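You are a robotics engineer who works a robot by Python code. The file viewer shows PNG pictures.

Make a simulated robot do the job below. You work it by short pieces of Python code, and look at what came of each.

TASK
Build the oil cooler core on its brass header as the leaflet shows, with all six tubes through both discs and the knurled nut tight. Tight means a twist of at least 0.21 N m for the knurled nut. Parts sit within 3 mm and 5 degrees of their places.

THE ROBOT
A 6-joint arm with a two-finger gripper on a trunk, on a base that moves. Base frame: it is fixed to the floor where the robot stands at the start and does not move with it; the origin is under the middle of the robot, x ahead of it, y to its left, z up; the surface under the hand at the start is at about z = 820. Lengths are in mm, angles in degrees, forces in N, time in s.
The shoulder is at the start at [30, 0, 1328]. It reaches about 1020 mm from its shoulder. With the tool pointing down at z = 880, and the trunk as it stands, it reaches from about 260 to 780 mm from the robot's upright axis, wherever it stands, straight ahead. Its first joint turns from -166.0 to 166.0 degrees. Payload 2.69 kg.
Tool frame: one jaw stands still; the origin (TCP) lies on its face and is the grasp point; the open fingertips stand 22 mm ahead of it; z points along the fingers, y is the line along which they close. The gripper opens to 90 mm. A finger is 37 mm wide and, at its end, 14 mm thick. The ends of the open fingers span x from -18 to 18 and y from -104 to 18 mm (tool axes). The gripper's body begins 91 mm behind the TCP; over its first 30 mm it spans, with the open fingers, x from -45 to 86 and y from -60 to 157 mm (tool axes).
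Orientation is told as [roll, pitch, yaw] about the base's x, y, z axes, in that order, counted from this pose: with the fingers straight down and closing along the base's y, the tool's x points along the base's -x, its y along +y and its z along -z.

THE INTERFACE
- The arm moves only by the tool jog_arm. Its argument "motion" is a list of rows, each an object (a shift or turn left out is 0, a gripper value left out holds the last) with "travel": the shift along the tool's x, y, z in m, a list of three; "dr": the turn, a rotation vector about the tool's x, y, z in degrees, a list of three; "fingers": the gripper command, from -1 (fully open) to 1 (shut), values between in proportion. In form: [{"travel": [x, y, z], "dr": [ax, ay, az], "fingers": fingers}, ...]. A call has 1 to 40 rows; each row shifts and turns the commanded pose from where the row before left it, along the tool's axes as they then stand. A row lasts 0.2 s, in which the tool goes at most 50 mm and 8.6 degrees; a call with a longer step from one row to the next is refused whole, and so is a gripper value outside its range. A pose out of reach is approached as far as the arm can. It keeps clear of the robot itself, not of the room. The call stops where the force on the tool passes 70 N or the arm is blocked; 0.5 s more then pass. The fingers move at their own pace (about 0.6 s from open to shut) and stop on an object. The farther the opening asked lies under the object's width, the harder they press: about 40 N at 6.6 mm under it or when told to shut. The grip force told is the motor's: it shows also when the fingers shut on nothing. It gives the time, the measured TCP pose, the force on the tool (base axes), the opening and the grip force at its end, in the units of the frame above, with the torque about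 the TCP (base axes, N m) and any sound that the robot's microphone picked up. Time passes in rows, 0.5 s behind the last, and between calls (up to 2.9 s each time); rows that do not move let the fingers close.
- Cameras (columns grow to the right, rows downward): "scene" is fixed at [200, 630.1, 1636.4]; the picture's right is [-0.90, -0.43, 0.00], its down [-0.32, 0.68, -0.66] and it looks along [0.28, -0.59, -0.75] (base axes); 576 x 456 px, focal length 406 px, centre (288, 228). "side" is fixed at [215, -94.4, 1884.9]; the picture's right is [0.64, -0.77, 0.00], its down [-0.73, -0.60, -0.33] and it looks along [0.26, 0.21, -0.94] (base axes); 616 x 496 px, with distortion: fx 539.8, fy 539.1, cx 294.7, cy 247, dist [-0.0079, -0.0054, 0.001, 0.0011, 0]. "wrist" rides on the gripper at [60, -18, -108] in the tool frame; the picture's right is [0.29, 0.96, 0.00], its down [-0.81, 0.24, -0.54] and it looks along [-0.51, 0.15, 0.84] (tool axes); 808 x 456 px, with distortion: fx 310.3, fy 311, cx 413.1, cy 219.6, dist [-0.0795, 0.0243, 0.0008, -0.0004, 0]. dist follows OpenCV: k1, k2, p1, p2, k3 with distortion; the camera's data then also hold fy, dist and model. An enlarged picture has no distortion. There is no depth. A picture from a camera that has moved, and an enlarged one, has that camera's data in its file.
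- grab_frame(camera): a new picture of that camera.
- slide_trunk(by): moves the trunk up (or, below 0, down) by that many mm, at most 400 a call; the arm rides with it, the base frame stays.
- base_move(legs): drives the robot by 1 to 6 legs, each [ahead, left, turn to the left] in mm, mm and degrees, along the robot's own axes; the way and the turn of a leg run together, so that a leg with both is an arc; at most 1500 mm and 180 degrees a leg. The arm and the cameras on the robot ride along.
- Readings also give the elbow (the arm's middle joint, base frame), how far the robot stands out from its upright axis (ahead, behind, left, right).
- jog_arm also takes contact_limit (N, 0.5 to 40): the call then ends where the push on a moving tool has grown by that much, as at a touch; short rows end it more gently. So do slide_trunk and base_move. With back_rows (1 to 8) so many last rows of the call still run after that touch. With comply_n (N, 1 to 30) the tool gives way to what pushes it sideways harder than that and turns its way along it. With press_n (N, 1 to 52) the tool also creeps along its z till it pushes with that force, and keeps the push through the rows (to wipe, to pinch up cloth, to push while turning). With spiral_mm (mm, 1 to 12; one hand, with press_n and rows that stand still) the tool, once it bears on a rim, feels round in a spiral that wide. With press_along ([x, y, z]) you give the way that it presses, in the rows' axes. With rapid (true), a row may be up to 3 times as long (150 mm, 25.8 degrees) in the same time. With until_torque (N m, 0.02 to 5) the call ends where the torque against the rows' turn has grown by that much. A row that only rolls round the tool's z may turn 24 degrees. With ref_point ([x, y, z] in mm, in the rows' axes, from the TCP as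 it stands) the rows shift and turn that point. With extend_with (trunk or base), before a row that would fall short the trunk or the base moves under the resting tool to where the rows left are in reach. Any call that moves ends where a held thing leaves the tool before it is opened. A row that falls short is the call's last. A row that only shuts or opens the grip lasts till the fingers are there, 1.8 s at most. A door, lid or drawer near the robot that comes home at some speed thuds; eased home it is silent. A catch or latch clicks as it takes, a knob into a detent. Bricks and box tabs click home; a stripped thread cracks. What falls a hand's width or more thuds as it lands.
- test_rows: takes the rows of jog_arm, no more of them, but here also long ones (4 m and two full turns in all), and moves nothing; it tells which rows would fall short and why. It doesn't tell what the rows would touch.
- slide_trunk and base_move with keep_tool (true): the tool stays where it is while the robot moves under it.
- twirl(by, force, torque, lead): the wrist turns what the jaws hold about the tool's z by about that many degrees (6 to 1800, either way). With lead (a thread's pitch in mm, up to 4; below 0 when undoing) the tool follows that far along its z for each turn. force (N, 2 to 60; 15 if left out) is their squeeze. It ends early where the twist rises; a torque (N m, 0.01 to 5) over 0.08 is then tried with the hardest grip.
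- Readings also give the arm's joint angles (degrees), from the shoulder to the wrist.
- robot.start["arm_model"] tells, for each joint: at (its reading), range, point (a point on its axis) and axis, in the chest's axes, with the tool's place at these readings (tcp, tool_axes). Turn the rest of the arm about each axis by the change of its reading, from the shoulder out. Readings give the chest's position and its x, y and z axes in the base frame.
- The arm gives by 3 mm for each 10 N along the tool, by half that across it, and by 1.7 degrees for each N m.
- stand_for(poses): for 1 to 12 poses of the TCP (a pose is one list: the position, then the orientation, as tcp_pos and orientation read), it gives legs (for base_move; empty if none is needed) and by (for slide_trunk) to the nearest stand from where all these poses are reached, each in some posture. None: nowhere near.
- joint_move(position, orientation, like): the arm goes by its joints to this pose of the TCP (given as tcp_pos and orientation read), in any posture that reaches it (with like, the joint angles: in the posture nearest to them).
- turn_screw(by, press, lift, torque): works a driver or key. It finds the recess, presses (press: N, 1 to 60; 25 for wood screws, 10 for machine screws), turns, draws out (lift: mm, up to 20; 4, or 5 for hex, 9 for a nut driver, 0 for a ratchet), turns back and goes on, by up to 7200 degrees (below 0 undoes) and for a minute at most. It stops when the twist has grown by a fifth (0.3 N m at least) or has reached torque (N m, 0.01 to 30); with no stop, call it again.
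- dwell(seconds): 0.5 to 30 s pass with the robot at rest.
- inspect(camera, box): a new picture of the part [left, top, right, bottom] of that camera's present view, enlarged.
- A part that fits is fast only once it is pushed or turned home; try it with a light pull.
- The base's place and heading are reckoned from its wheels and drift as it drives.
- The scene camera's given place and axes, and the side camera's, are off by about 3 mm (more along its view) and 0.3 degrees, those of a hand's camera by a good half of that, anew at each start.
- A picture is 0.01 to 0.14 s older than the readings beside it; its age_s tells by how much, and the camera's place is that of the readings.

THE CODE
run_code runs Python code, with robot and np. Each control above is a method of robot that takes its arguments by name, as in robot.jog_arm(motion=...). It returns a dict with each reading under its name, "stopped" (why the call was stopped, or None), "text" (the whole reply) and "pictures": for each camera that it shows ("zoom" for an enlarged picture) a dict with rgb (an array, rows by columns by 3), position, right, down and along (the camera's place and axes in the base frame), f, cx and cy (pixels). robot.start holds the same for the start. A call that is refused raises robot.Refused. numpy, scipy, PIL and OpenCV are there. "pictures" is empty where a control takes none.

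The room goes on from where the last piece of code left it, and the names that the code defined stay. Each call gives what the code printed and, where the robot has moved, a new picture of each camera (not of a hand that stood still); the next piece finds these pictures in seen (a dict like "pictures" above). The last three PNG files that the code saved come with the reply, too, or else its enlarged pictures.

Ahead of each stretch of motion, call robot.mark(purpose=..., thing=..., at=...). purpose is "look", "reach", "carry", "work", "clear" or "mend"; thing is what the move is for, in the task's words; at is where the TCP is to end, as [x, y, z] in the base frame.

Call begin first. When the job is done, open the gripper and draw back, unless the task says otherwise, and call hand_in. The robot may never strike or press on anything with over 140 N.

Request:
begin()

```text
The code runs in /workdir/runs/start0.
clock: 0.0
tcp_pos: [463.7, -404.2, 1153.1]
orientation: [0.0, 0.1, 0.0]
ft_force: [0.0, 0.0, 0.4]
torque: [0.0, -0.05, -0.02]
gripper_width: 90.1
grasp_force: 0.1
joint angles: [43.1, 38.9, 0.0, 93.6, 0.0, 47.3, -43.0]
elbow: [240.8, -195.1, 1618.2]
trunk travel left (down, up): [-397.0, 143.0]
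robot x, y, heading: [-2.1, -1.4, 0.0]
stands out: [526.0, 270.0, 270.0, 512.0]
chest position: [3.7, -2.0, 1327.0]
chest axes: [[1.0, 0.0, -0.0027], [0.0, 1.0, 0.0022], [0.0027, -0.0022, 1.0]]
at 0 s; pictures: scene, wrist, side
```

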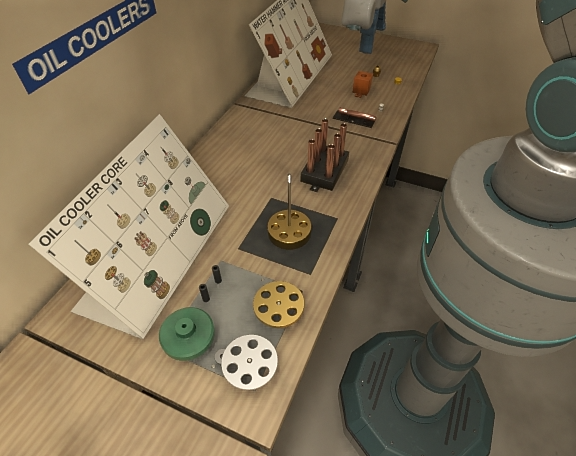

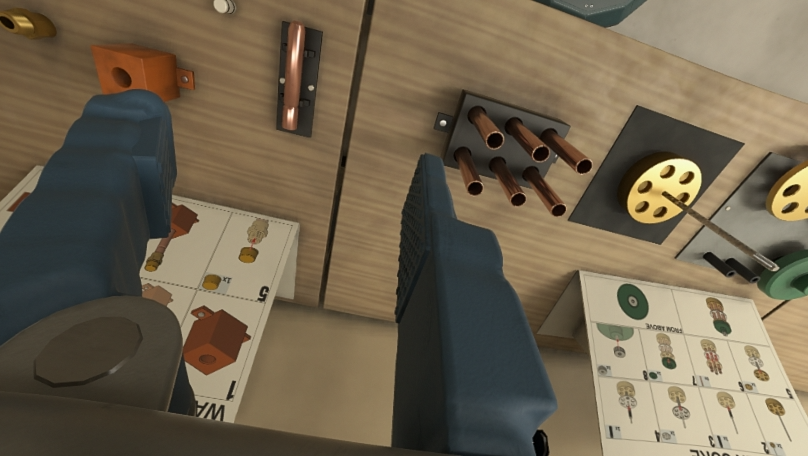

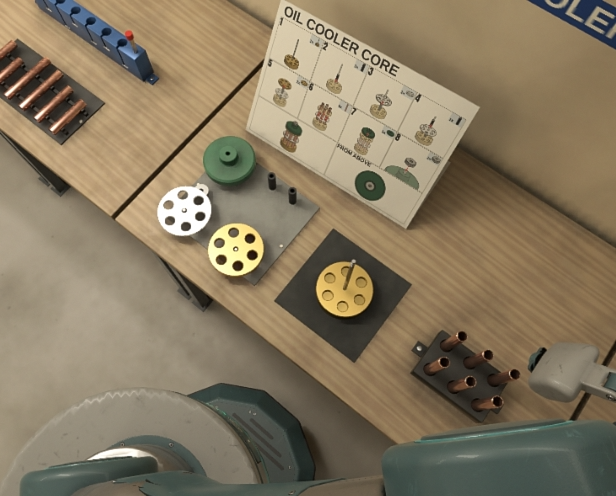

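```python
from PIL import Image
import cv2, json
def save(p,name):
    Image.fromarray(p['rgb']).save(name)
r=robot.inspect(camera='side',box=[240,0,490,230]); z=r['pictures']['zoom']; print(z['rgb'].shape, {k:v for k,v in z.items() if k!='rgb'}); save(z,'a.png')
r=robot.inspect(camera='scene',box=[20,110,240,340]); z=r['pictures']['zoom']; save(z,'b.png')
print(robot.start.keys()); print(robot.start['arm_model'])
```

```text
(500, 616, 3) {'position': array([ 215. ,  -94.4, 1884.9]), 'right': array([ 0.6369, -0.7709,  0.    ]), 'down': array([-0.7266, -0.6003, -0.3342]), 'along': array([ 0.2576,  0.2129, -0.9425]), 'f': 1168.2, 'cx': 155.5, 'cy': 537.3, 'age_s': 0.085}
dict_keys(['stopped', 'text', 'clock', 'tcp_pos', 'orientation', 'ft_force', 'torque', 'gripper_width', 'grasp_force', 'joint angles', 'elbow', 'trunk travel left (down, up)', 'robot x, y, heading', 'stands out', 'chest position', 'chest axes', 'pictures', 'arm_model'])
{'at': [43.07, 38.95, 0.0, 93.6, -0.02, 47.33, -43.04], 'range': [[-164.0, 164.0], [-84.0, 118.0], [0.0, 0.0], [2.0, 147.0], [-164.0, 164.0], [-115.0, 115.0], [-172.0, 172.0]], 'point': [[26.9, 2.5, -172.4], [26.4, 2.9, 0.7], [82.1, -49.2, 95.6], [234.4, -191.6, 292.3], [318.5, -270.3, 240.8], [456.0, -398.8, 69.3], [456.3, -399.0, -0.7]], 'axis': [[0.0027, -0.0022, -1.0], [0.6829, 0.7305, 0.0003], [0.0, 0.0, 0.0], [0.6829, 0.7305, 0.0003], [0.54, -0.5046, -0.6736], [0.6827, 0.7307, -0.0001], [0.004, -0.0039, -1.0]], 'slides': [False, False, False, False, False, False, False], 'tcp': [457.0, -399.7, -168.7], 'tool_axes': [[-1.0, 0.0004, -0.004], [0.0004, 1.0, -0.0039], [0.004, -0.0039, -1.0]]}
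at 0 s; pictures: a.png, b.png
```

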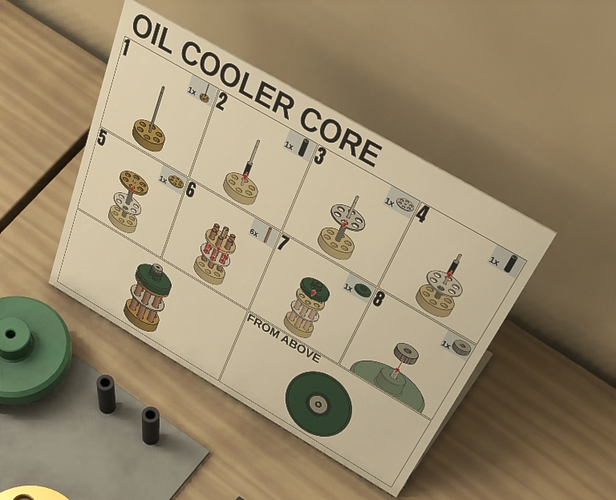

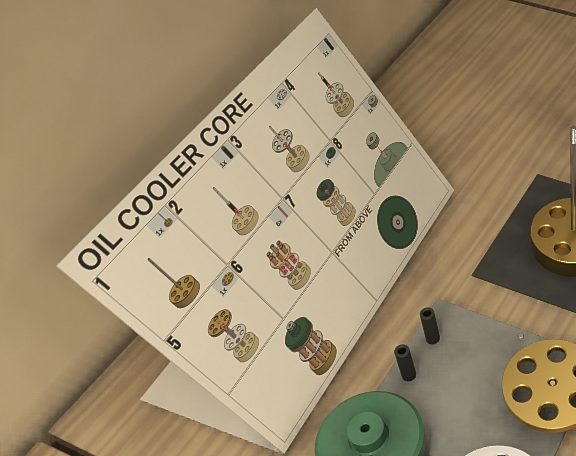

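```python
def zoom(cam,box,name=None):
    r=robot.inspect(camera=cam,box=[int(b) for b in box]); z=r['pictures']['zoom']
    if name: save(z,name)
    return z
def zc(cam,c,w,name=None):
    ar={'side':496/616,'scene':456/576,'wrist':456/808}[cam]
    return zoom(cam,[c[0]-w/2,c[1]-w*ar/2,c[0]+w/2,c[1]+w*ar/2],name)
def tile(zs,name,n=2):
    ims=[z['rgb'] if isinstance(z,dict) else z for z in zs]
    h=max(i.shape[0] for i in ims); w=max(i.shape[1] for i in ims)
    rows=(len(ims)+n-1)//n
    out=np.zeros((rows*h,n*w,3),np.uint8)
    for k,i in enumerate(ims):
        out[(k//n)*h:(k//n)*h+i.shape[0],(k%n)*w:(k%n)*w+i.shape[1]]=i
    Image.fromarray(out).save(name)
tile([zc('side',c,70) for c in [(298,55),(342,72),(388,98),(436,125)]],'a.png')
tile([zc('side',c,70) for c in [(288,92),(330,113),(372,138),(415,170)]],'b.png')
tile([zc('side',c,70) for c in [(290,135),(368,182)]],'c.png')
```

```text
at 0 s; pictures: a.png, b.png, c.png
```

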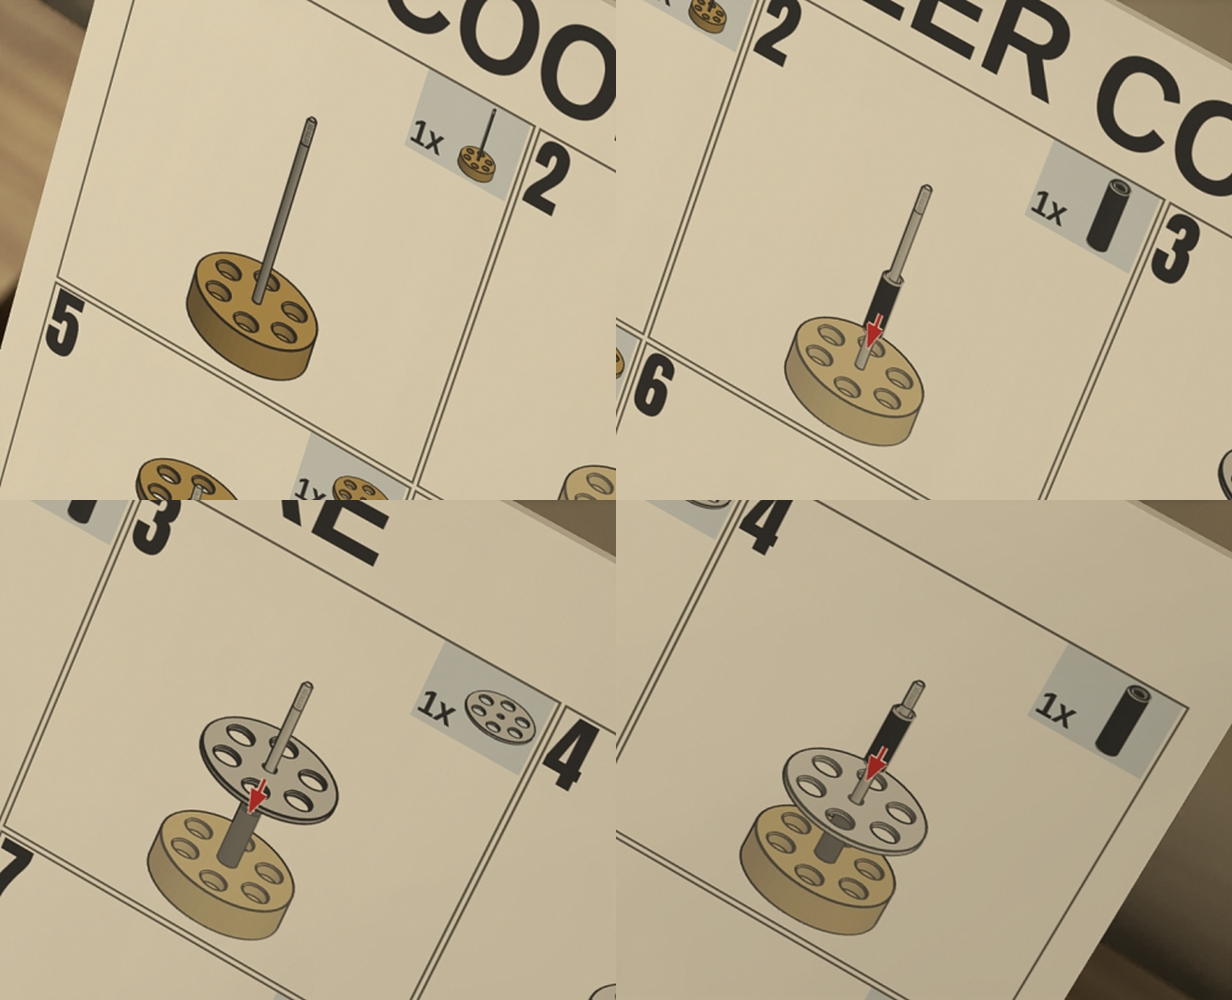

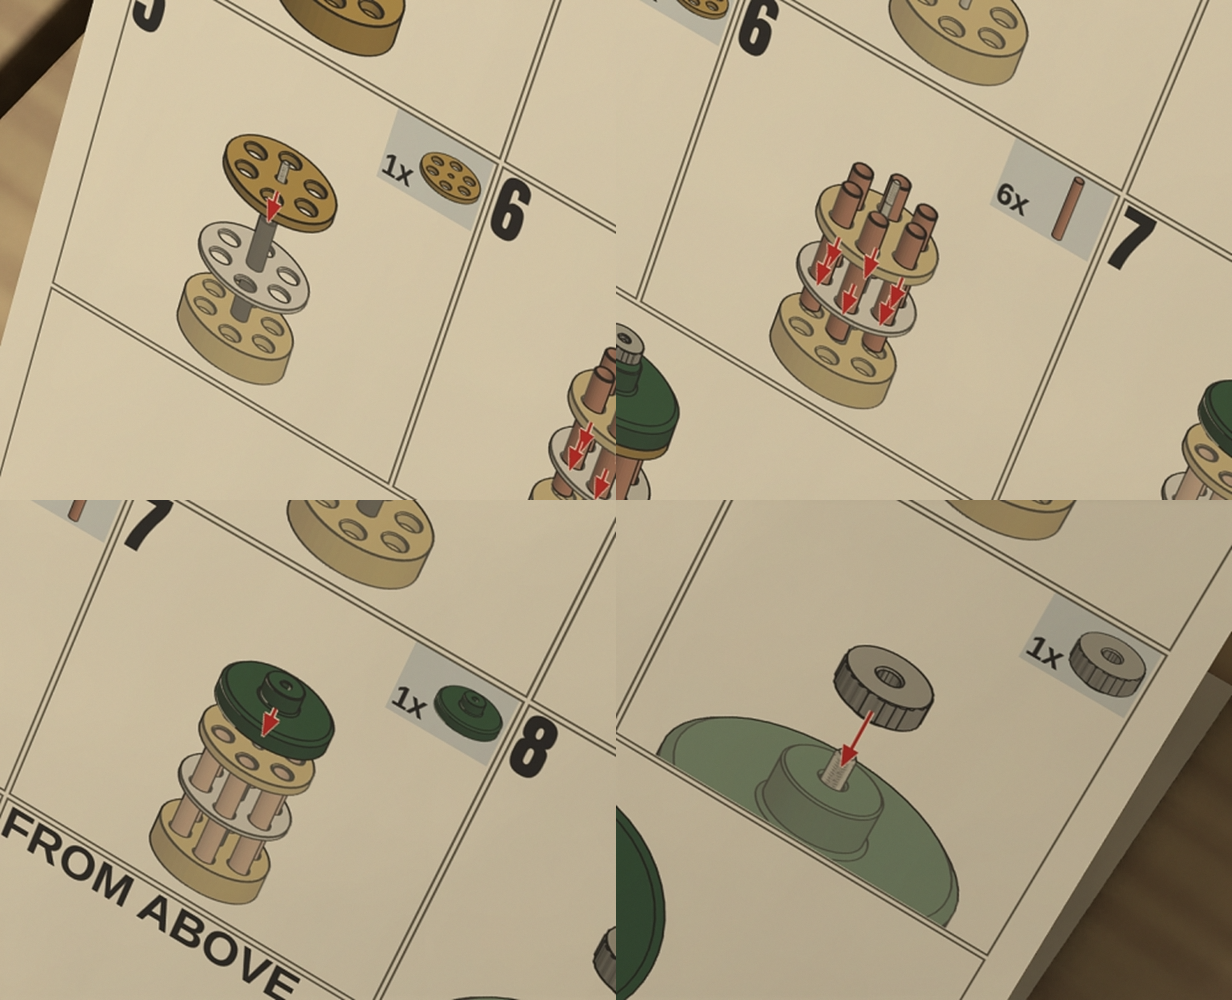

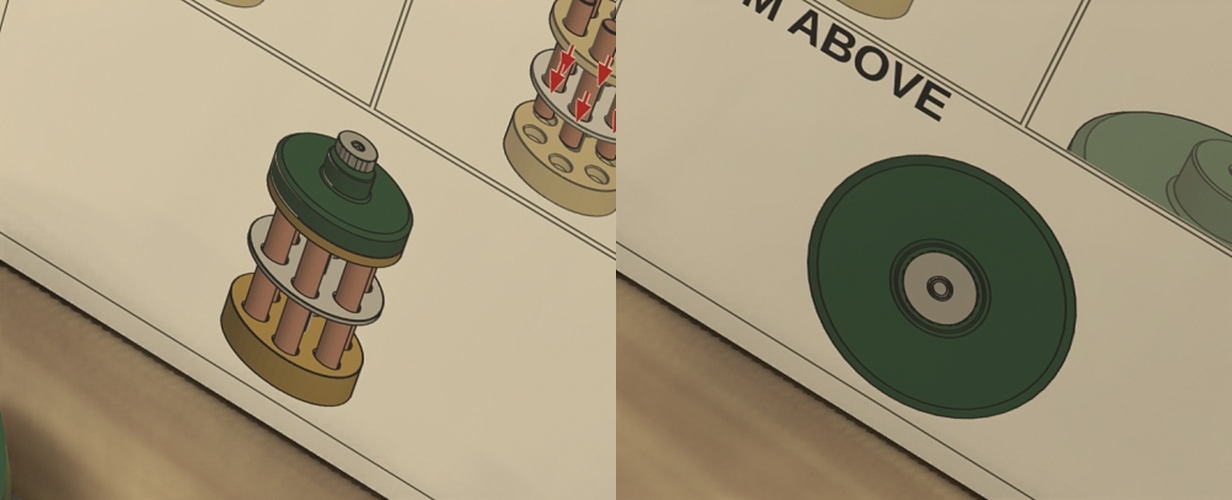

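```python
Z={}
Z['s_tray']=zc('side',(235,205),190); Z['c_tray']=zc('scene',(232,325),175)
Z['s_head']=zc('side',(345,285),100); Z['c_head']=zc('scene',(290,212),105)
Z['s_rack']=zc('side',(470,372),125); Z['c_rack']=zc('scene',(326,155),100)
tile([Z['s_tray'],Z['c_tray']],'a.png');tile([Z['s_head'],Z['c_head']],'b.png');tile([Z['s_rack'],Z['c_rack']],'c.png')
```

```text
at 0 s; pictures: a.png, b.png, c.png
```

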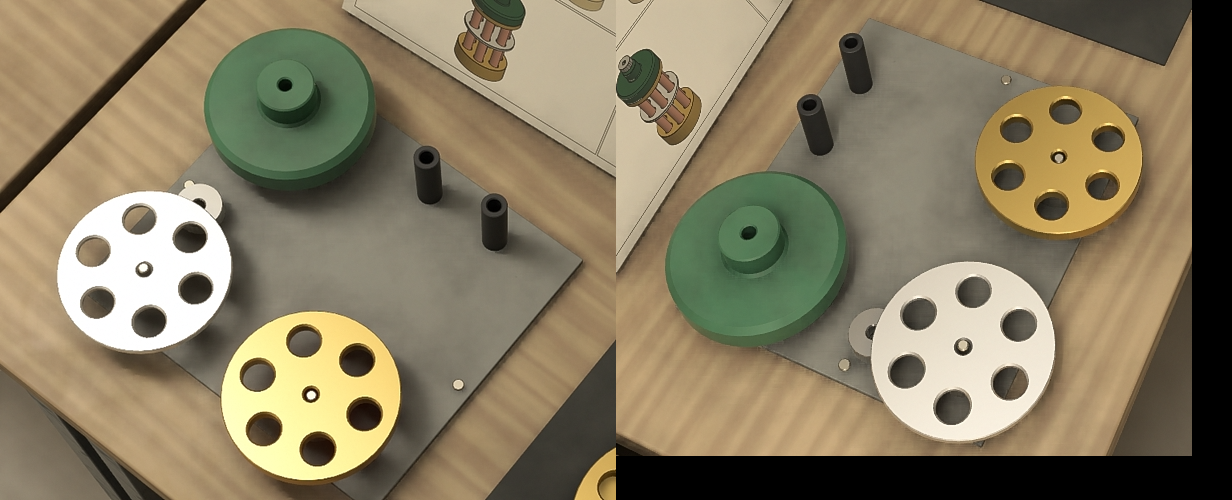

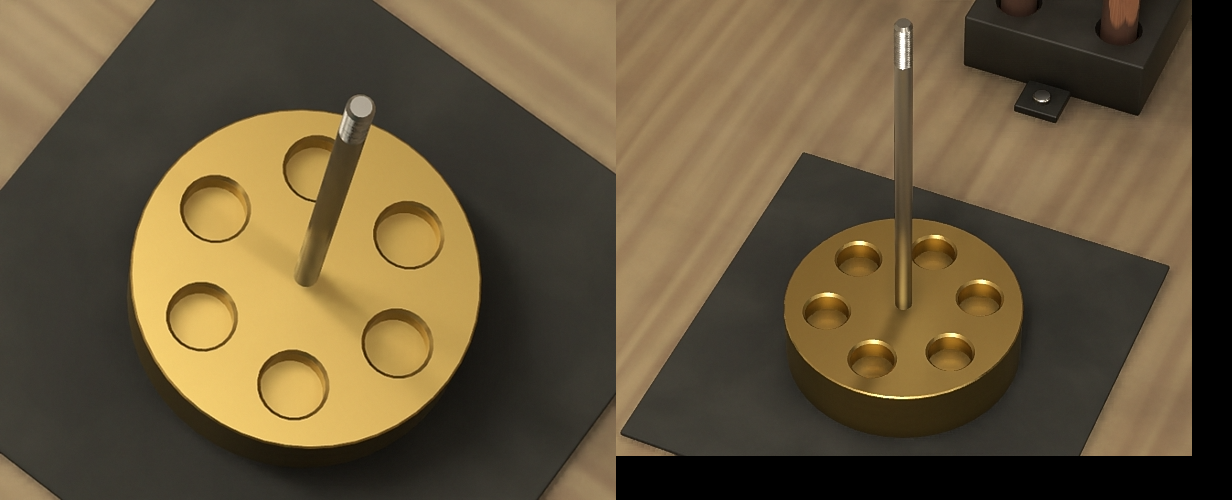

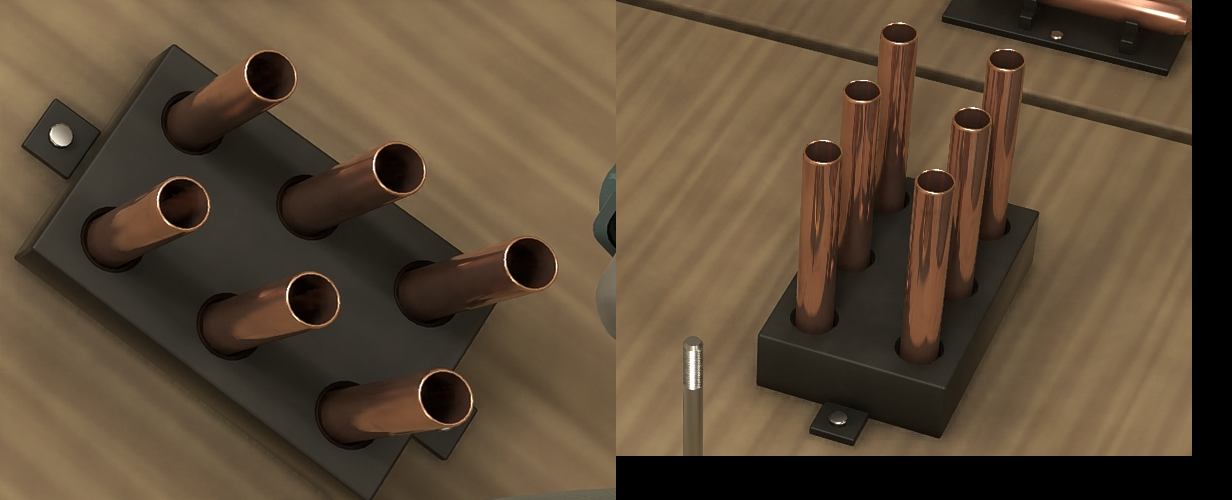

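```python
from scipy.spatial.transform import Rotation as Rot
from scipy.optimize import least_squares
np.set_printoptions(precision=2,suppress=True,linewidth=150)
def ray(p,u,v):
    if 'dist' in p and p['dist'] is not None:
        K=np.array([[p['f'],0,p['cx']],[0,p.get('fy',p['f']),p['cy']],[0,0,1]])
        x,y=cv2.undistortPoints(np.array([[[u,v]]],float),K,np.array(p['dist'],float))[0,0]
    else: x=(u-p['cx'])/p['f']; y=(v-p['cy'])/p['f']
    d=np.array(p['along'])+x*np.array(p['right'])+y*np.array(p['down'])
    return np.array(p['position'],float),d/np.linalg.norm(d)
def proj(p,X):
    X=np.atleast_2d(X)-np.array(p['position'])
    z=X@np.array(p['along']); x=X@np.array(p['right'])/z; y=X@np.array(p['down'])/z
    if 'dist' in p and p['dist'] is not None:
        k1,k2,p1,p2,k3=p['dist']; r2=x*x+y*y; s=1+k1*r2+k2*r2**2+k3*r2**3
        x,y=x*s+2*p1*x*y+p2*(r2+2*x*x), y*s+p1*(r2+2*y*y)+2*p2*x*y
    return np.stack([p['cx']+p['f']*x,p['cy']+p.get('fy',p['f'])*y],-1)
def tri(*obs):
    A=np.zeros((3,3));b=np.zeros(3);rs=[]
    for p,u,v in obs:
        o,d=ray(p,u,v);M=np.eye(3)-np.outer(d,d);A+=M;b+=M@o;rs.append((o,M))
    X=np.linalg.solve(A,b); return X,[round(float(np.linalg.norm(M@(X-o))),2) for o,M in rs]
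def onz(p,u,v,z):
    o,d=ray(p,u,v); return o+d*(z-o[2])/d[2]
def T(k,a,b): return tri((Z['s_'+k],*a),(Z['c_'+k],b[0]-616,b[1]))
print('rod top',T('head',(361,106),(903,22)))
print('hdr centre',T('head',(306,277),(903,305)))
for n,a,b in [('sp1',(427,157),(810,104)),('sp2',(494,205),(851,43)),('cap',(285,85),(749,233)),('silver pin',(144,267),(962,344)),('brass pin',(311,394),(1059,157)),('screw',(458,384),(1006,80)),('nut',(200,204),(873,331)),('traycorner',(582,261),(869,17))]:
    print(n,T('tray',a,b))
for a,b in [((271,75),(822,151)),((399,168),(862,91)),((531,263),(899,33)),((184,202),(935,181)),((313,299),(972,118)),((446,397),(1006,60))]:
    print(T('rack',a,b))
tile([zc('side',(185,210),70),zc('scene',(250,362),76),zc('side',(236,249),70),zc('scene',(279,303),76)],'a.png')
tile([zc('wrist',(700,215),220),zc('wrist',(520,160),220)],'b.png',1)
```

```text
rod top (array([ 491.1 ,    7.06, 1031.57]), [0.19, 0.19])
hdr centre (array([490.97,   6.48, 856.5 ]), [0.25, 0.25])
sp1 (array([578.69, 268.97, 880.81]), [1.37, 1.37])
sp2 (array([580.33, 214.51, 880.49]), [1.1, 1.1])
cap (array([555.89, 368.88, 891.38]), [1.44, 1.44])
silver pin (array([411.5 , 364.6 , 861.48]), [1.28, 1.28])
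brass pin (array([414.85, 225.  , 863.17]), [1.24, 1.24])
screw (array([486.5 , 167.08, 830.51]), [1.12, 1.12])
nut (array([470.57, 374.91, 844.13]), [1.71, 1.71])
traycorner (array([605.71, 160.02, 828.93]), [0.2, 0.2])
(array([ 525.06, -209.93,  963.19]), [0.41, 0.41])
(array([ 526.19, -261.73,  963.2 ]), [0.34, 0.34])
(array([ 527.65, -313.62,  963.67]), [0.48, 0.48])
(array([ 469.13, -211.26,  963.4 ]), [0.01, 0.01])
(array([ 470.18, -263.07,  964.03]), [0.3, 0.3])
(array([ 471.9 , -315.1 ,  963.49]), [0.38, 0.38])
Traceback (most recent call last):
  File "code4", line 34, in <module>
    tile([zc('wrist',(700,215),220),zc('wrist',(520,160),220)],'b.png',1)
          ~~^^^^^^^^^^^^^^^^^^^^^^^
  File "code2", line 8, in zc
    return zoom(cam,[c[0]-w/2,c[1]-w*ar/2,c[0]+w/2,c[1]+w*ar/2],name)
  File "code2", line 3, in zoom
    r=robot.inspect(camera=cam,box=[int(b) for b in box]); z=r['pictures']['zoom']
Refused: 810 is not a number from 0 to 808
at 0 s; pictures: a.png
```

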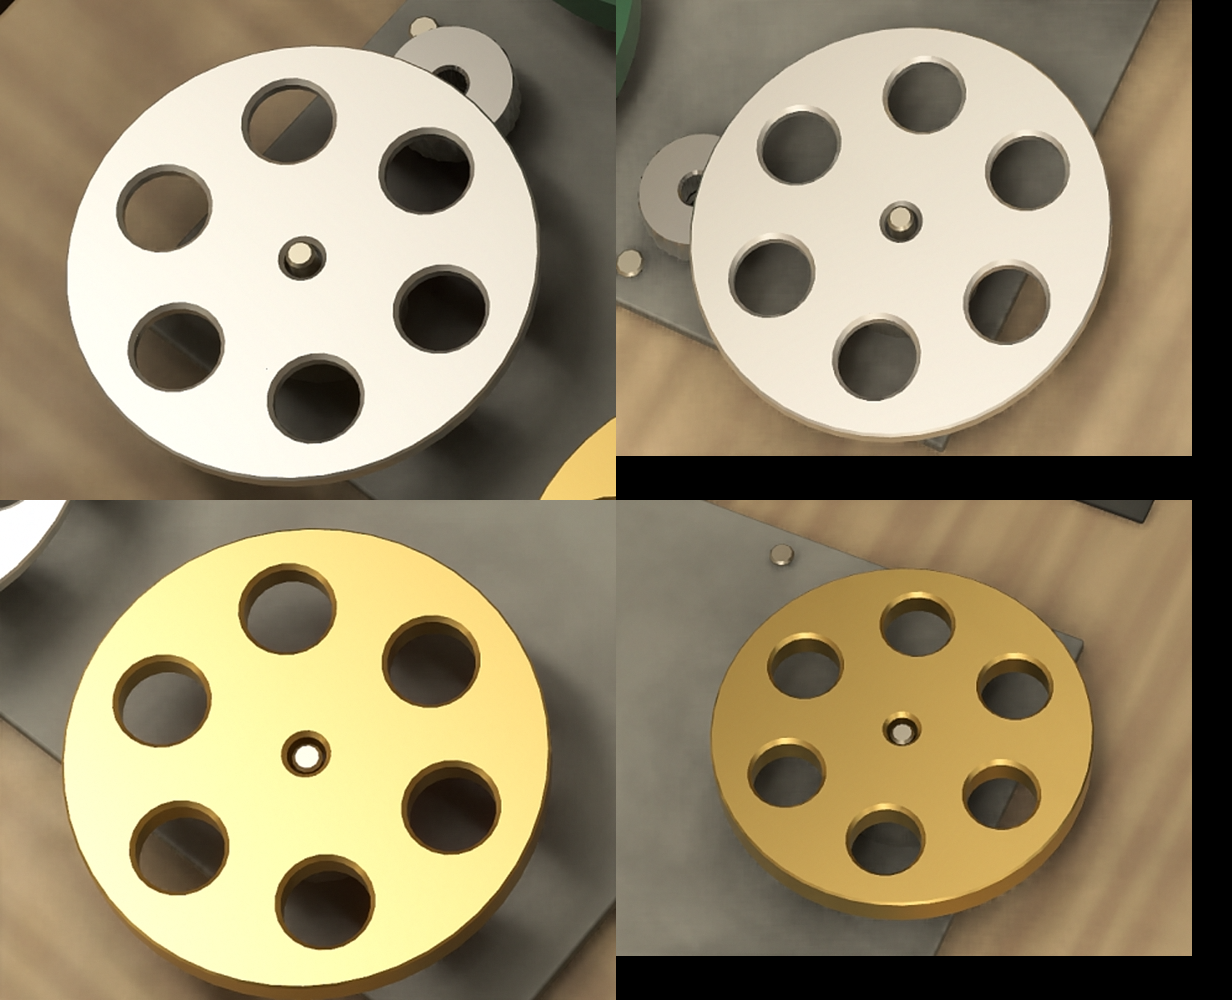

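```python
SZ={'side':(616,496),'scene':(576,456),'wrist':(808,456)}
def zc(cam,c,w,name=None):
    W,H=SZ[cam]; h=w*H/W
    l=min(max(c[0]-w/2,0),W-w); t=min(max(c[1]-h/2,0),H-h)
    return zoom(cam,[round(l),round(t),round(l+w),round(t+h)],name)
def frame(cam): 
    r=robot.grab_frame(camera=cam); return r['pictures'][cam]
def zat(cam,X,w,name=None):
    p=frame(cam); c=proj(p,X)[0]; return zc(cam,c,w,name)
def rect(p,c,half,s=4,grid=10):
    n=int(2*half*s); a=(np.arange(n)-n/2+0.5)/s
    # picture: up=+x, left=+y
    Y,X=np.meshgrid(c[1]-a,c[0]-a)
    uv=proj(p,np.stack([X.ravel(),Y.ravel(),np.full(n*n,c[2])],-1)).astype(np.float32).reshape(n,n,2)
    im=cv2.remap(p['rgb'],uv[...,0],uv[...,1],cv2.INTER_CUBIC).copy()
    if grid:
        for k in range(-int(half//grid),int(half//grid)+1):
            for j in range(-int(half//grid),int(half//grid)+1):
                cv2.circle(im,(int(n/2+k*grid*s),int(n/2+j*grid*s)),1,(255,0,0) if k or j else (0,0,255),-1)
    return im
HD=np.array([491,6.5,856.5]); SD=np.array([411.5,364.6,859]); BD=np.array([414.8,225,863]); CP=np.array([555.9,368.9,870])
for n,X in [('hd',HD),('sd',SD),('bd',BD),('cp',CP)]:
    Z['s_'+n]=zat('side',X,96); Z['c_'+n]=zat('scene',X,92)
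tile([rect(Z[c+'_'+n],X,70) for n,X in [('hd',HD),('sd',SD)] for c in 'sc'],'a.png')
tile([rect(Z[c+'_'+n],X,70) for n,X in [('bd',BD),('cp',CP)] for c in 'sc'],'b.png')
Z['w0a']=zc('wrist',(700,215),220);Z['w0b']=zc('wrist',(520,160),220)
tile([Z['w0a'],Z['w0b']],'c.png',1)
```

```text
at 0 s; pictures: a.png, b.png, c.png
```

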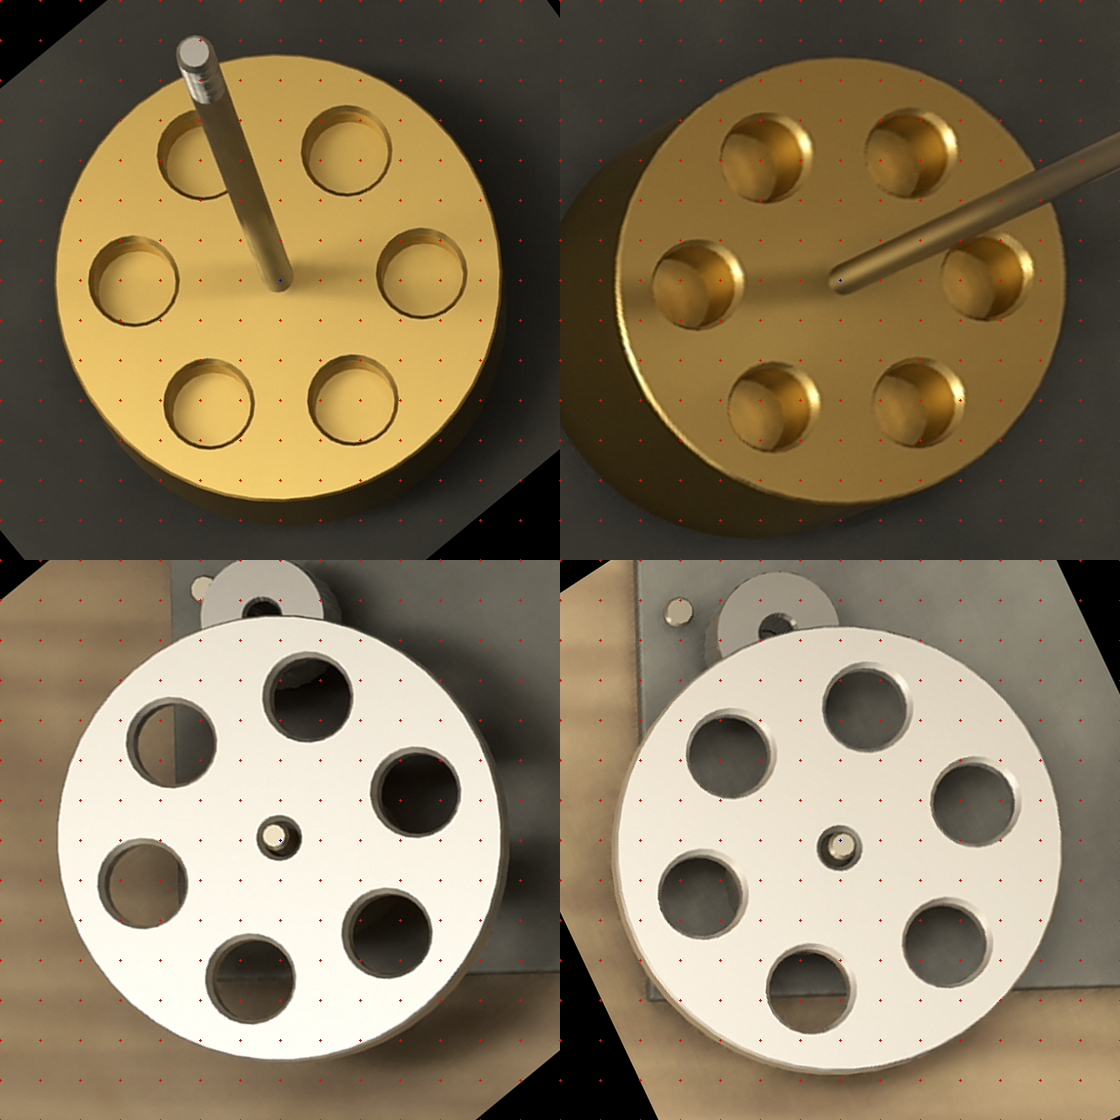

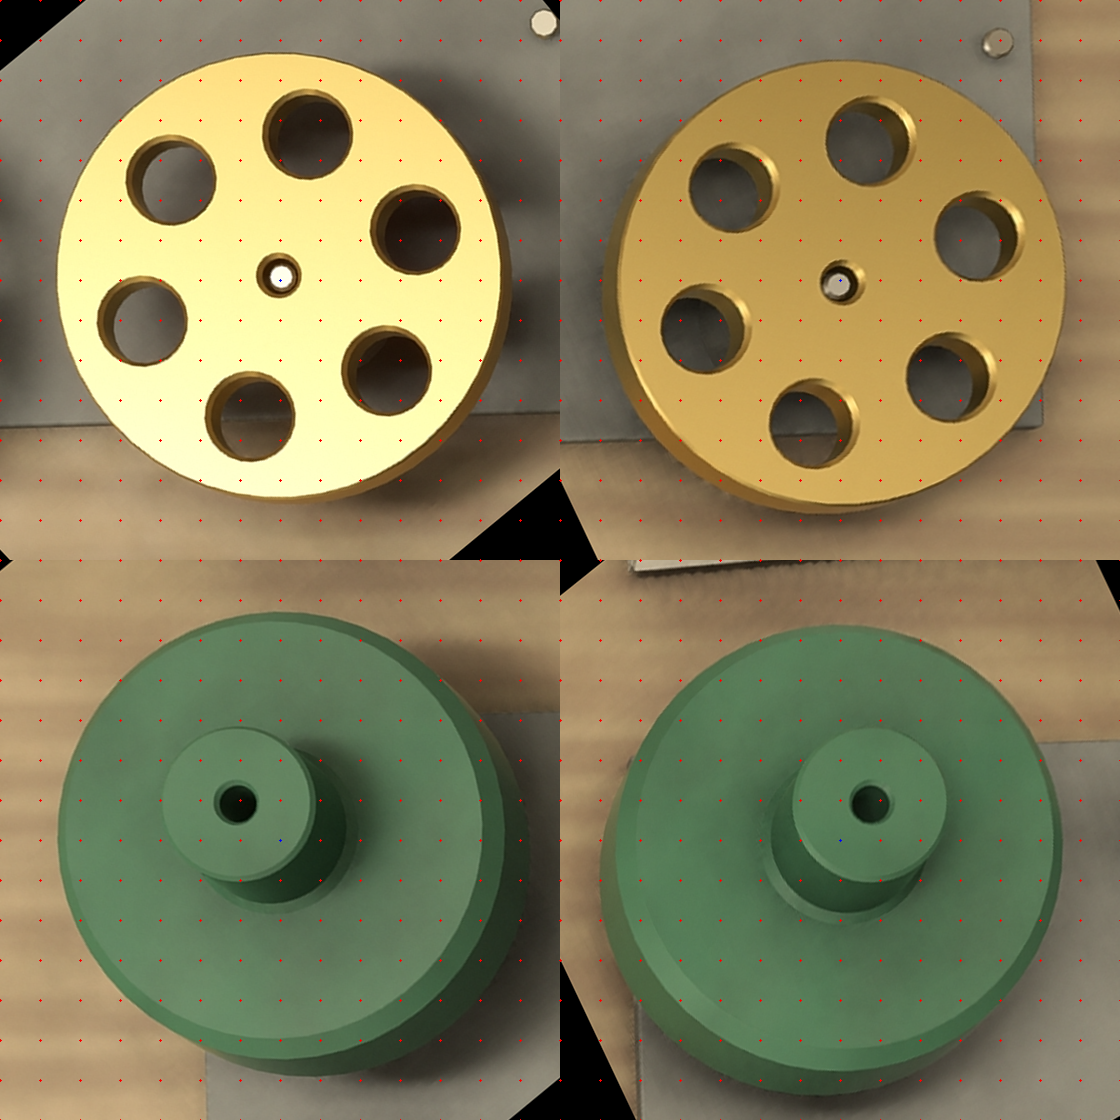

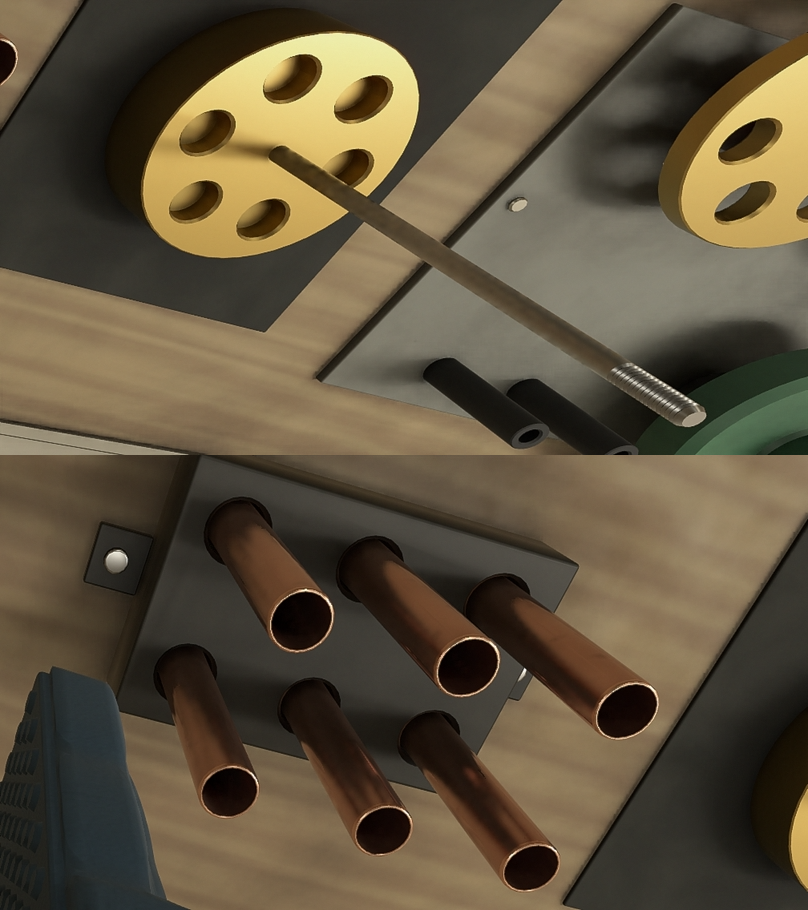

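```python
tile([zc('scene',(368,40),100),zc('side',(560,380),112)],'a.png')
p=frame('wrist'); print({k:v for k,v in p.items() if k!='rgb'})
Image.fromarray(cv2.resize(p['rgb'],None,fx=1.7,fy=1.7,interpolation=cv2.INTER_CUBIC)).save('b.png')
ps=frame('side'); pc=frame('scene')
tile([cv2.resize(q['rgb'],None,fx=1.6,fy=1.6,interpolation=cv2.INTER_CUBIC) for q in (ps,pc)],'c.png')
for uv in [(120,219),(210,298),(390,440)]: print(onz(ps,*uv,825))
for uv in [(272,448),(340,280),(397,146)]: print(onz(pc,*uv,825))
print('leaflet',tri((ps,282,0),(pc,30,242)),tri((ps,479,108),(pc,160,114)),tri((ps,248,130),(pc,143,337)),tri((ps,407,227),(pc,229,206)))
```

```text
{'position': array([ 403.3, -422.7, 1263.8]), 'right': array([-0.29,  0.96,  0.  ]), 'down': array([0.81, 0.24, 0.54]), 'along': array([ 0.51,  0.15, -0.84]), 'f': 310.3, 'cx': 413.1, 'cy': 219.6, 'fy': 311.0, 'dist': array([-0.08,  0.02,  0.  , -0.  ,  0.  ]), 'model': 'radial', 'age_s': 0.07}
[316.88 471.84 825.  ]
[311.68 207.15 825.  ]
[ 324.65 -232.09  825.  ]
[303.43 478.54 825.  ]
[319.32  86.58 825.  ]
[ 333.94 -476.17  825.  ]
leaflet (array([ 797.95,  418.61, 1086.9 ]), [0.15, 0.15]) (array([ 832.25,    2.99, 1088.01]), [0.14, 0.14]) (array([652.71, 404.98, 824.79]), [1.31, 1.31]) (array([685.72,  -9.89, 829.03]), [2.52, 2.52])
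at 0 s; pictures: a.png, b.png, c.png
```

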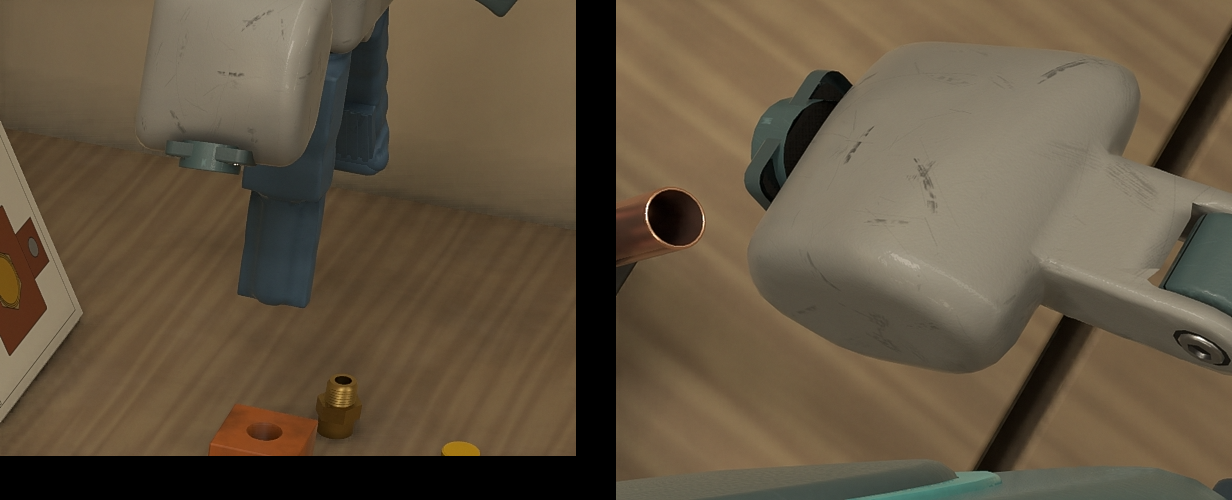

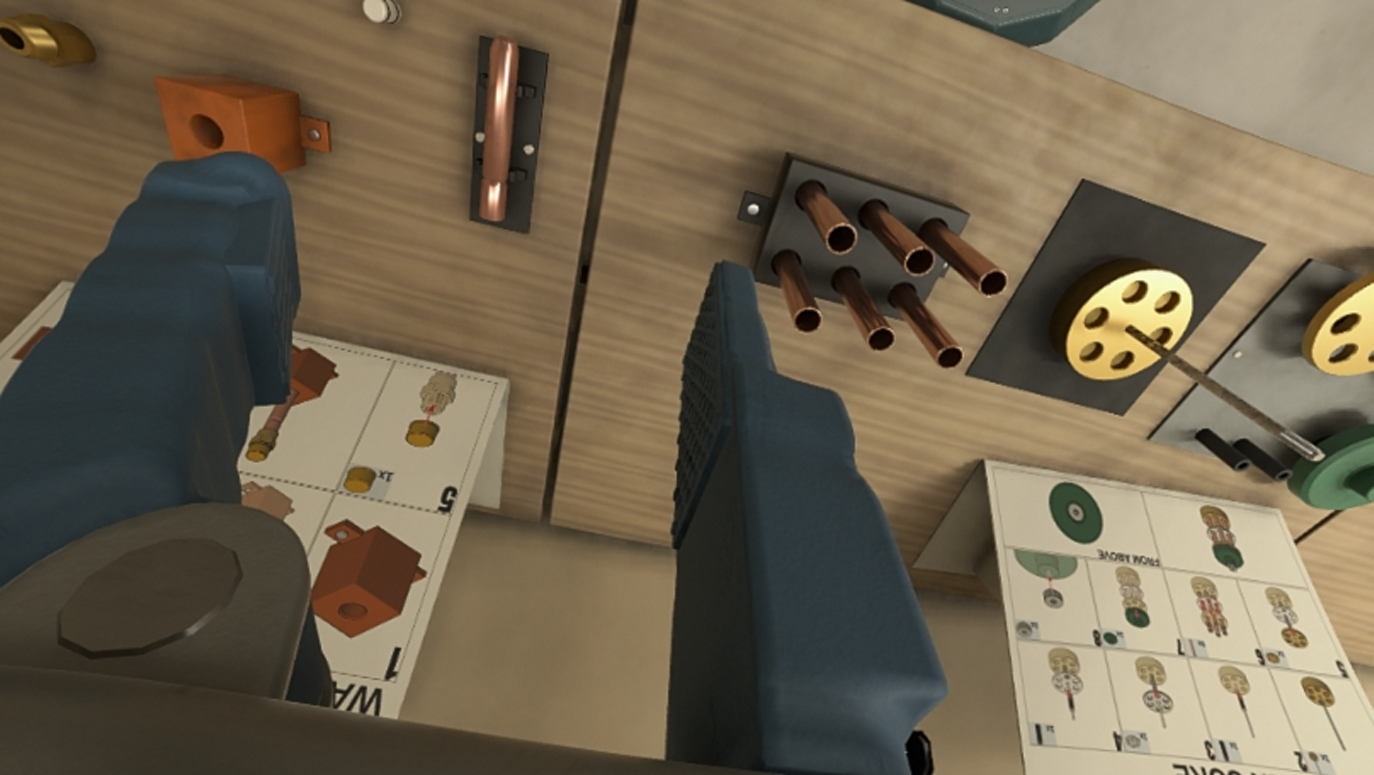

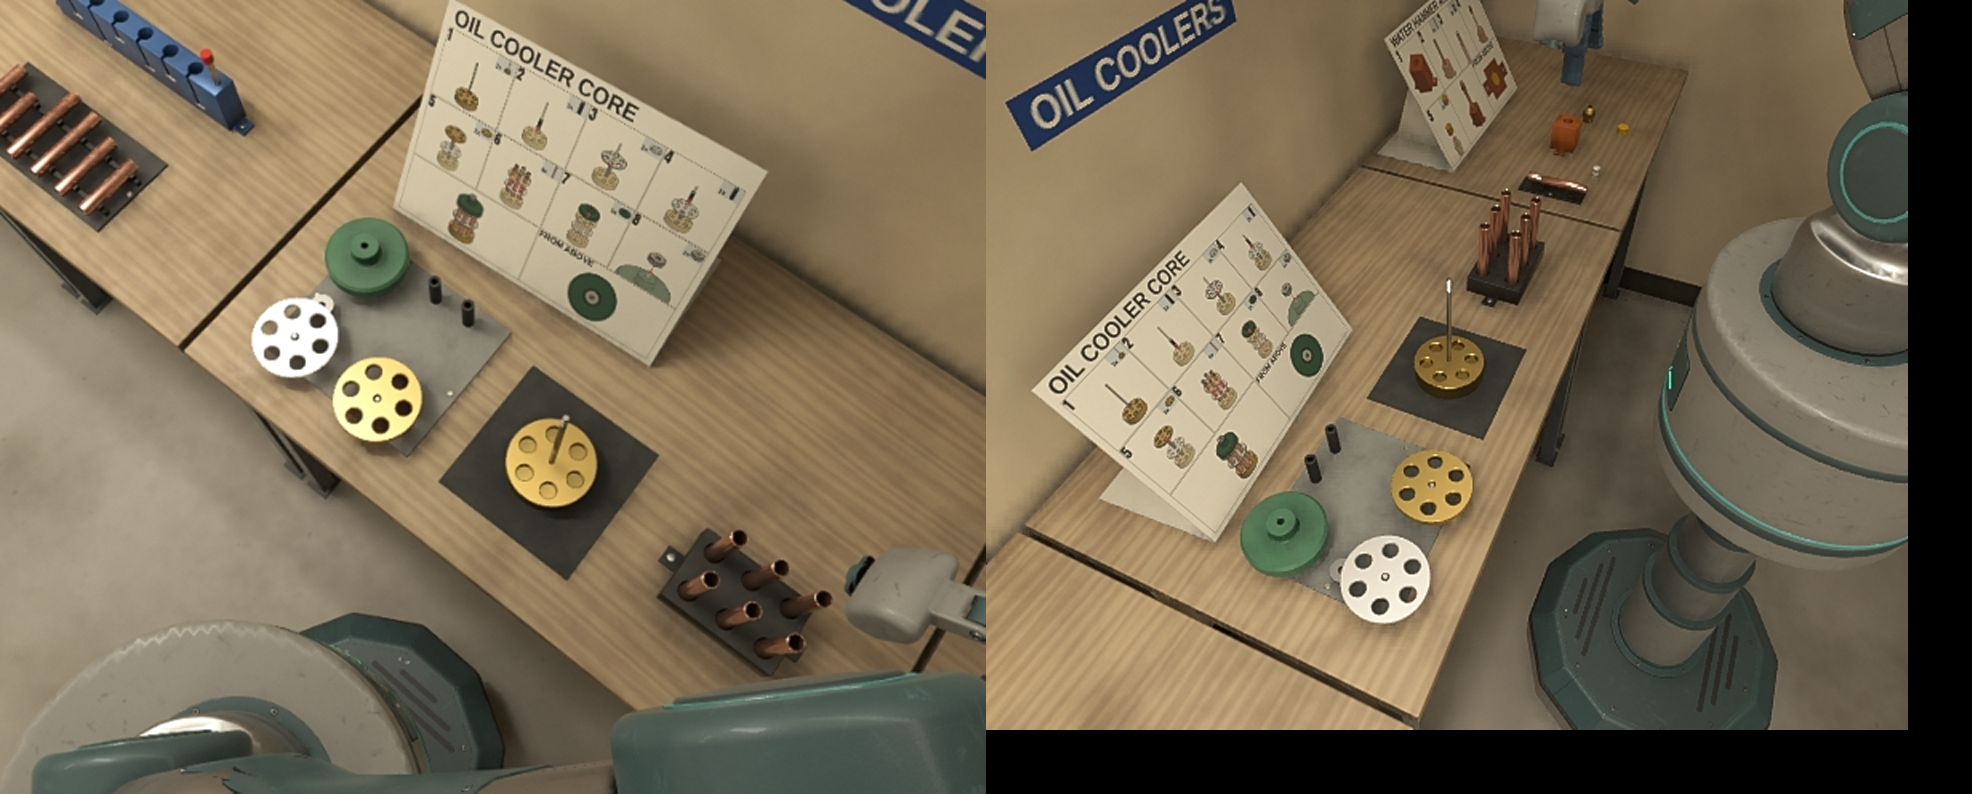

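```python
R0=np.diag([-1.,1,-1])
def o2R(o): return Rot.from_euler('xyz',o,degrees=True).as_matrix()@R0
def R2o(R): return Rot.from_matrix(R@R0.T).as_euler('xyz',degrees=True)
def az(t): return np.array([np.cos(np.radians(t)),np.sin(np.radians(t)),0])
AM=robot.start['arm_model']; ST=dict(robot.start)
def fk(q):
    R=np.eye(3);t=np.zeros(3);pts=[]
    for i in range(7):
        a=np.array(AM['axis'][i]);p=np.array(AM['point'][i]); pts.append(R@p+t)
        if not a.any(): continue
        Ri=Rot.from_rotvec(a/np.linalg.norm(a)*np.radians(q[i]-AM['at'][i])).as_matrix()
        t=t+R@(p-Ri@p);R=R@Ri
    return R@np.array(AM['tcp'])+t,R@np.array(AM['tool_axes']).T,pts
JI=[0,1,3,4,5,6]
def ik(P,R,q0,chest=(3.7,-2,1327),hd=0):
    C=Rot.from_euler('z',hd,degrees=True).as_matrix()
    Pc=C.T@(np.array(P)-np.array(chest)); Rc=C.T@R
    def f(x):
        q=np.zeros(7);q[JI]=x;p,r,_=fk(q)
        return np.r_[p-Pc,300*Rot.from_matrix(r@Rc.T).as_rotvec()]
    s=least_squares(f,np.array(q0,float)[JI]);q=np.zeros(7);q[JI]=s.x
    return q,np.linalg.norm(s.fun)
def hp(C,th,z,r=50): 
    p=C-r*az(th); return [p[0],p[1],z,90,0,th-90]
for th in (18.4,1.6,-11.6,-25):
    poses=[hp(SD,th,859),hp(BD,th,863),hp(HD,th-16.8,912),hp(HD,th-16.8,1050)]
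    print(th,robot.stand_for(poses=[[float(v) for v in p] for p in poses])['text'])
poses=[hp(SD,18.4,859),hp(BD,18.4,863),hp(HD,1.6,912),hp(HD,1.6,1050),[580,214,868,0,-35,10],[579,269,868,0,-35,10],[491,7,895,0,-35,0],[491,7,1080,0,-35,0],[556,369,895,0,0,0],[527,-314,970,0,0,0],[527,7,1125,0,0,0],[470,375,853,0,0,0]]
r=robot.stand_for(poses=[[float(v) for v in p] for p in poses]);print(r)
for ch in [(-150,0,1327),(-200,50,1327)]:
    print(ch)
    for p in poses: print(np.array(p),*ik(p[:3],o2R(p[3:]),[0,50,0,80,0,-60 if p[3]==90 else 40,-90 if p[3]==90 else 0],ch))
```

```text
18.4 legs: [[-150.0, -150.0, 0.0]]
by: -100.0
1.6 legs: [[0.0, -75.0, 0.0]]
by: -100.0
-11.6 legs: []
by: 0.0
-25 legs: []
by: -100.0
{'stopped': None, 'text': 'legs: [[150.0, -225.0, 0.0], [0.0, 0.0, -15.0]]\nby: 0.0', 'legs': [[150.0, -225.0, 0.0], [0.0, 0.0, -15.0]], 'by': 0.0, 'pictures': {}}
(-150, 0, 1327)
[364.06 348.82 859.    90.     0.   -71.6 ] [ -46.22   97.58    0.     91.55   28.12  -97.96 -265.55] 1.1041362768584166e-11
[367.36 209.22 863.    90.     0.   -71.6 ] [ -26.62   98.91    0.    102.45    8.82 -111.02 -266.64] 6.519084903532406e-10
[441.02   5.1  912.    90.     0.   -88.4 ] [   0.62   91.25    0.    106.91   -2.33 -107.99 -270.6 ] 1.0783878346016768e-12
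[ 441.02    5.1  1050.     90.      0.    -88.4 ] [   0.67   71.5     0.    125.44   -2.36 -106.78 -270.57] 2.157009382883933e-13
[580 214 868   0 -35  10] [-18.3   76.5    0.    78.33  26.21 -10.5  -18.92] 6.5202825853036085e-12
[579 269 868   0 -35  10] [-23.19  78.05   0.    73.68  51.52  -9.44 -40.17] 6.253622370671928e-10
[491   7 895   0 -35   0] [ -0.56  66.34   0.   105.86   0.48 -27.04   0.1 ] 5.670428381650199e-10
[ 491    7 1080    0  -35    0] [ -0.51  41.59   0.   116.04   0.88 -12.47  -0.36] 1.4278759850077315e-12
[556 369 895   0   0   0] [-28.36  98.75   0.    11.6    0.2   68.62  28.28] 9.563379959884319
[ 527 -314  970    0    0    0] [ 25.96  74.16   0.    53.03   0.06  53.   -26.01] 3.344631973094594e-13
[ 527    7 1125    0    0    0] [-0.36 49.17  0.   79.26  0.17 51.72  0.25] 3.445464528207445e-13
[470 375 853   0   0   0] [-32.15  84.54   0.    50.45   0.27  45.08  31.95] 1.5272962289781483e-10
(-200, 50, 1327)
[364.06 348.82 859.    90.     0.   -71.6 ] [ -35.54   97.58    0.     90.77   17.32  -97.87 -267.36] 5.396488717116555e-13
[367.36 209.22 863.    90.     0.   -71.6 ] [ -14.68   98.      0.     99.01   -3.88 -106.87 -270.98] 2.401120749073681e-11
[441.02   5.1  912.    90.     0.   -88.4 ] [   8.11   90.22    0.     99.79   -9.85  -99.71 -271.58] 6.913121670334601e-13
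[ 441.02    5.1  1050.     90.      0.    -88.4 ] [   8.15   70.6     0.    117.86   -9.84  -98.19 -271.32] 6.448130113823541e-13
[580 214 868   0 -35  10] [-12.58  79.66   0.    69.21  20.03  -3.95 -17.78] 1.3909091591321523e-10
[579 269 868   0 -35  10] [-17.36  81.04   0.    65.4   75.03  -4.23 -68.86] 4.689952219916928e-12
[491   7 895   0 -35   0] [  4.91  68.58   0.    96.07  -8.7  -19.59   4.24] 2.4116762960164144e-10
[ 491    7 1080    0  -35    0] [  4.95  45.48   0.   106.11 -24.94  -6.96  20.79] 2.0337688254914562e-12
[556 369 895   0   0   0] [-23.47  98.53   0.    11.6    0.2   66.79  23.4 ] 27.453954992279012
[ 527 -314  970    0    0    0] [ 27.63  93.3    0.    11.6    0.05  73.83 -27.66] 12.401711563761593
[ 527    7 1125    0    0    0] [ 3.75 56.52  0.   64.23  0.14 59.41 -3.83] 9.946199397574903e-11
[470 375 853   0   0   0] [-26.65  88.39   0.    41.47   0.24  50.23  26.49] 7.895222746256717e-11
at 0 s; pictures: scene, wrist, side
```

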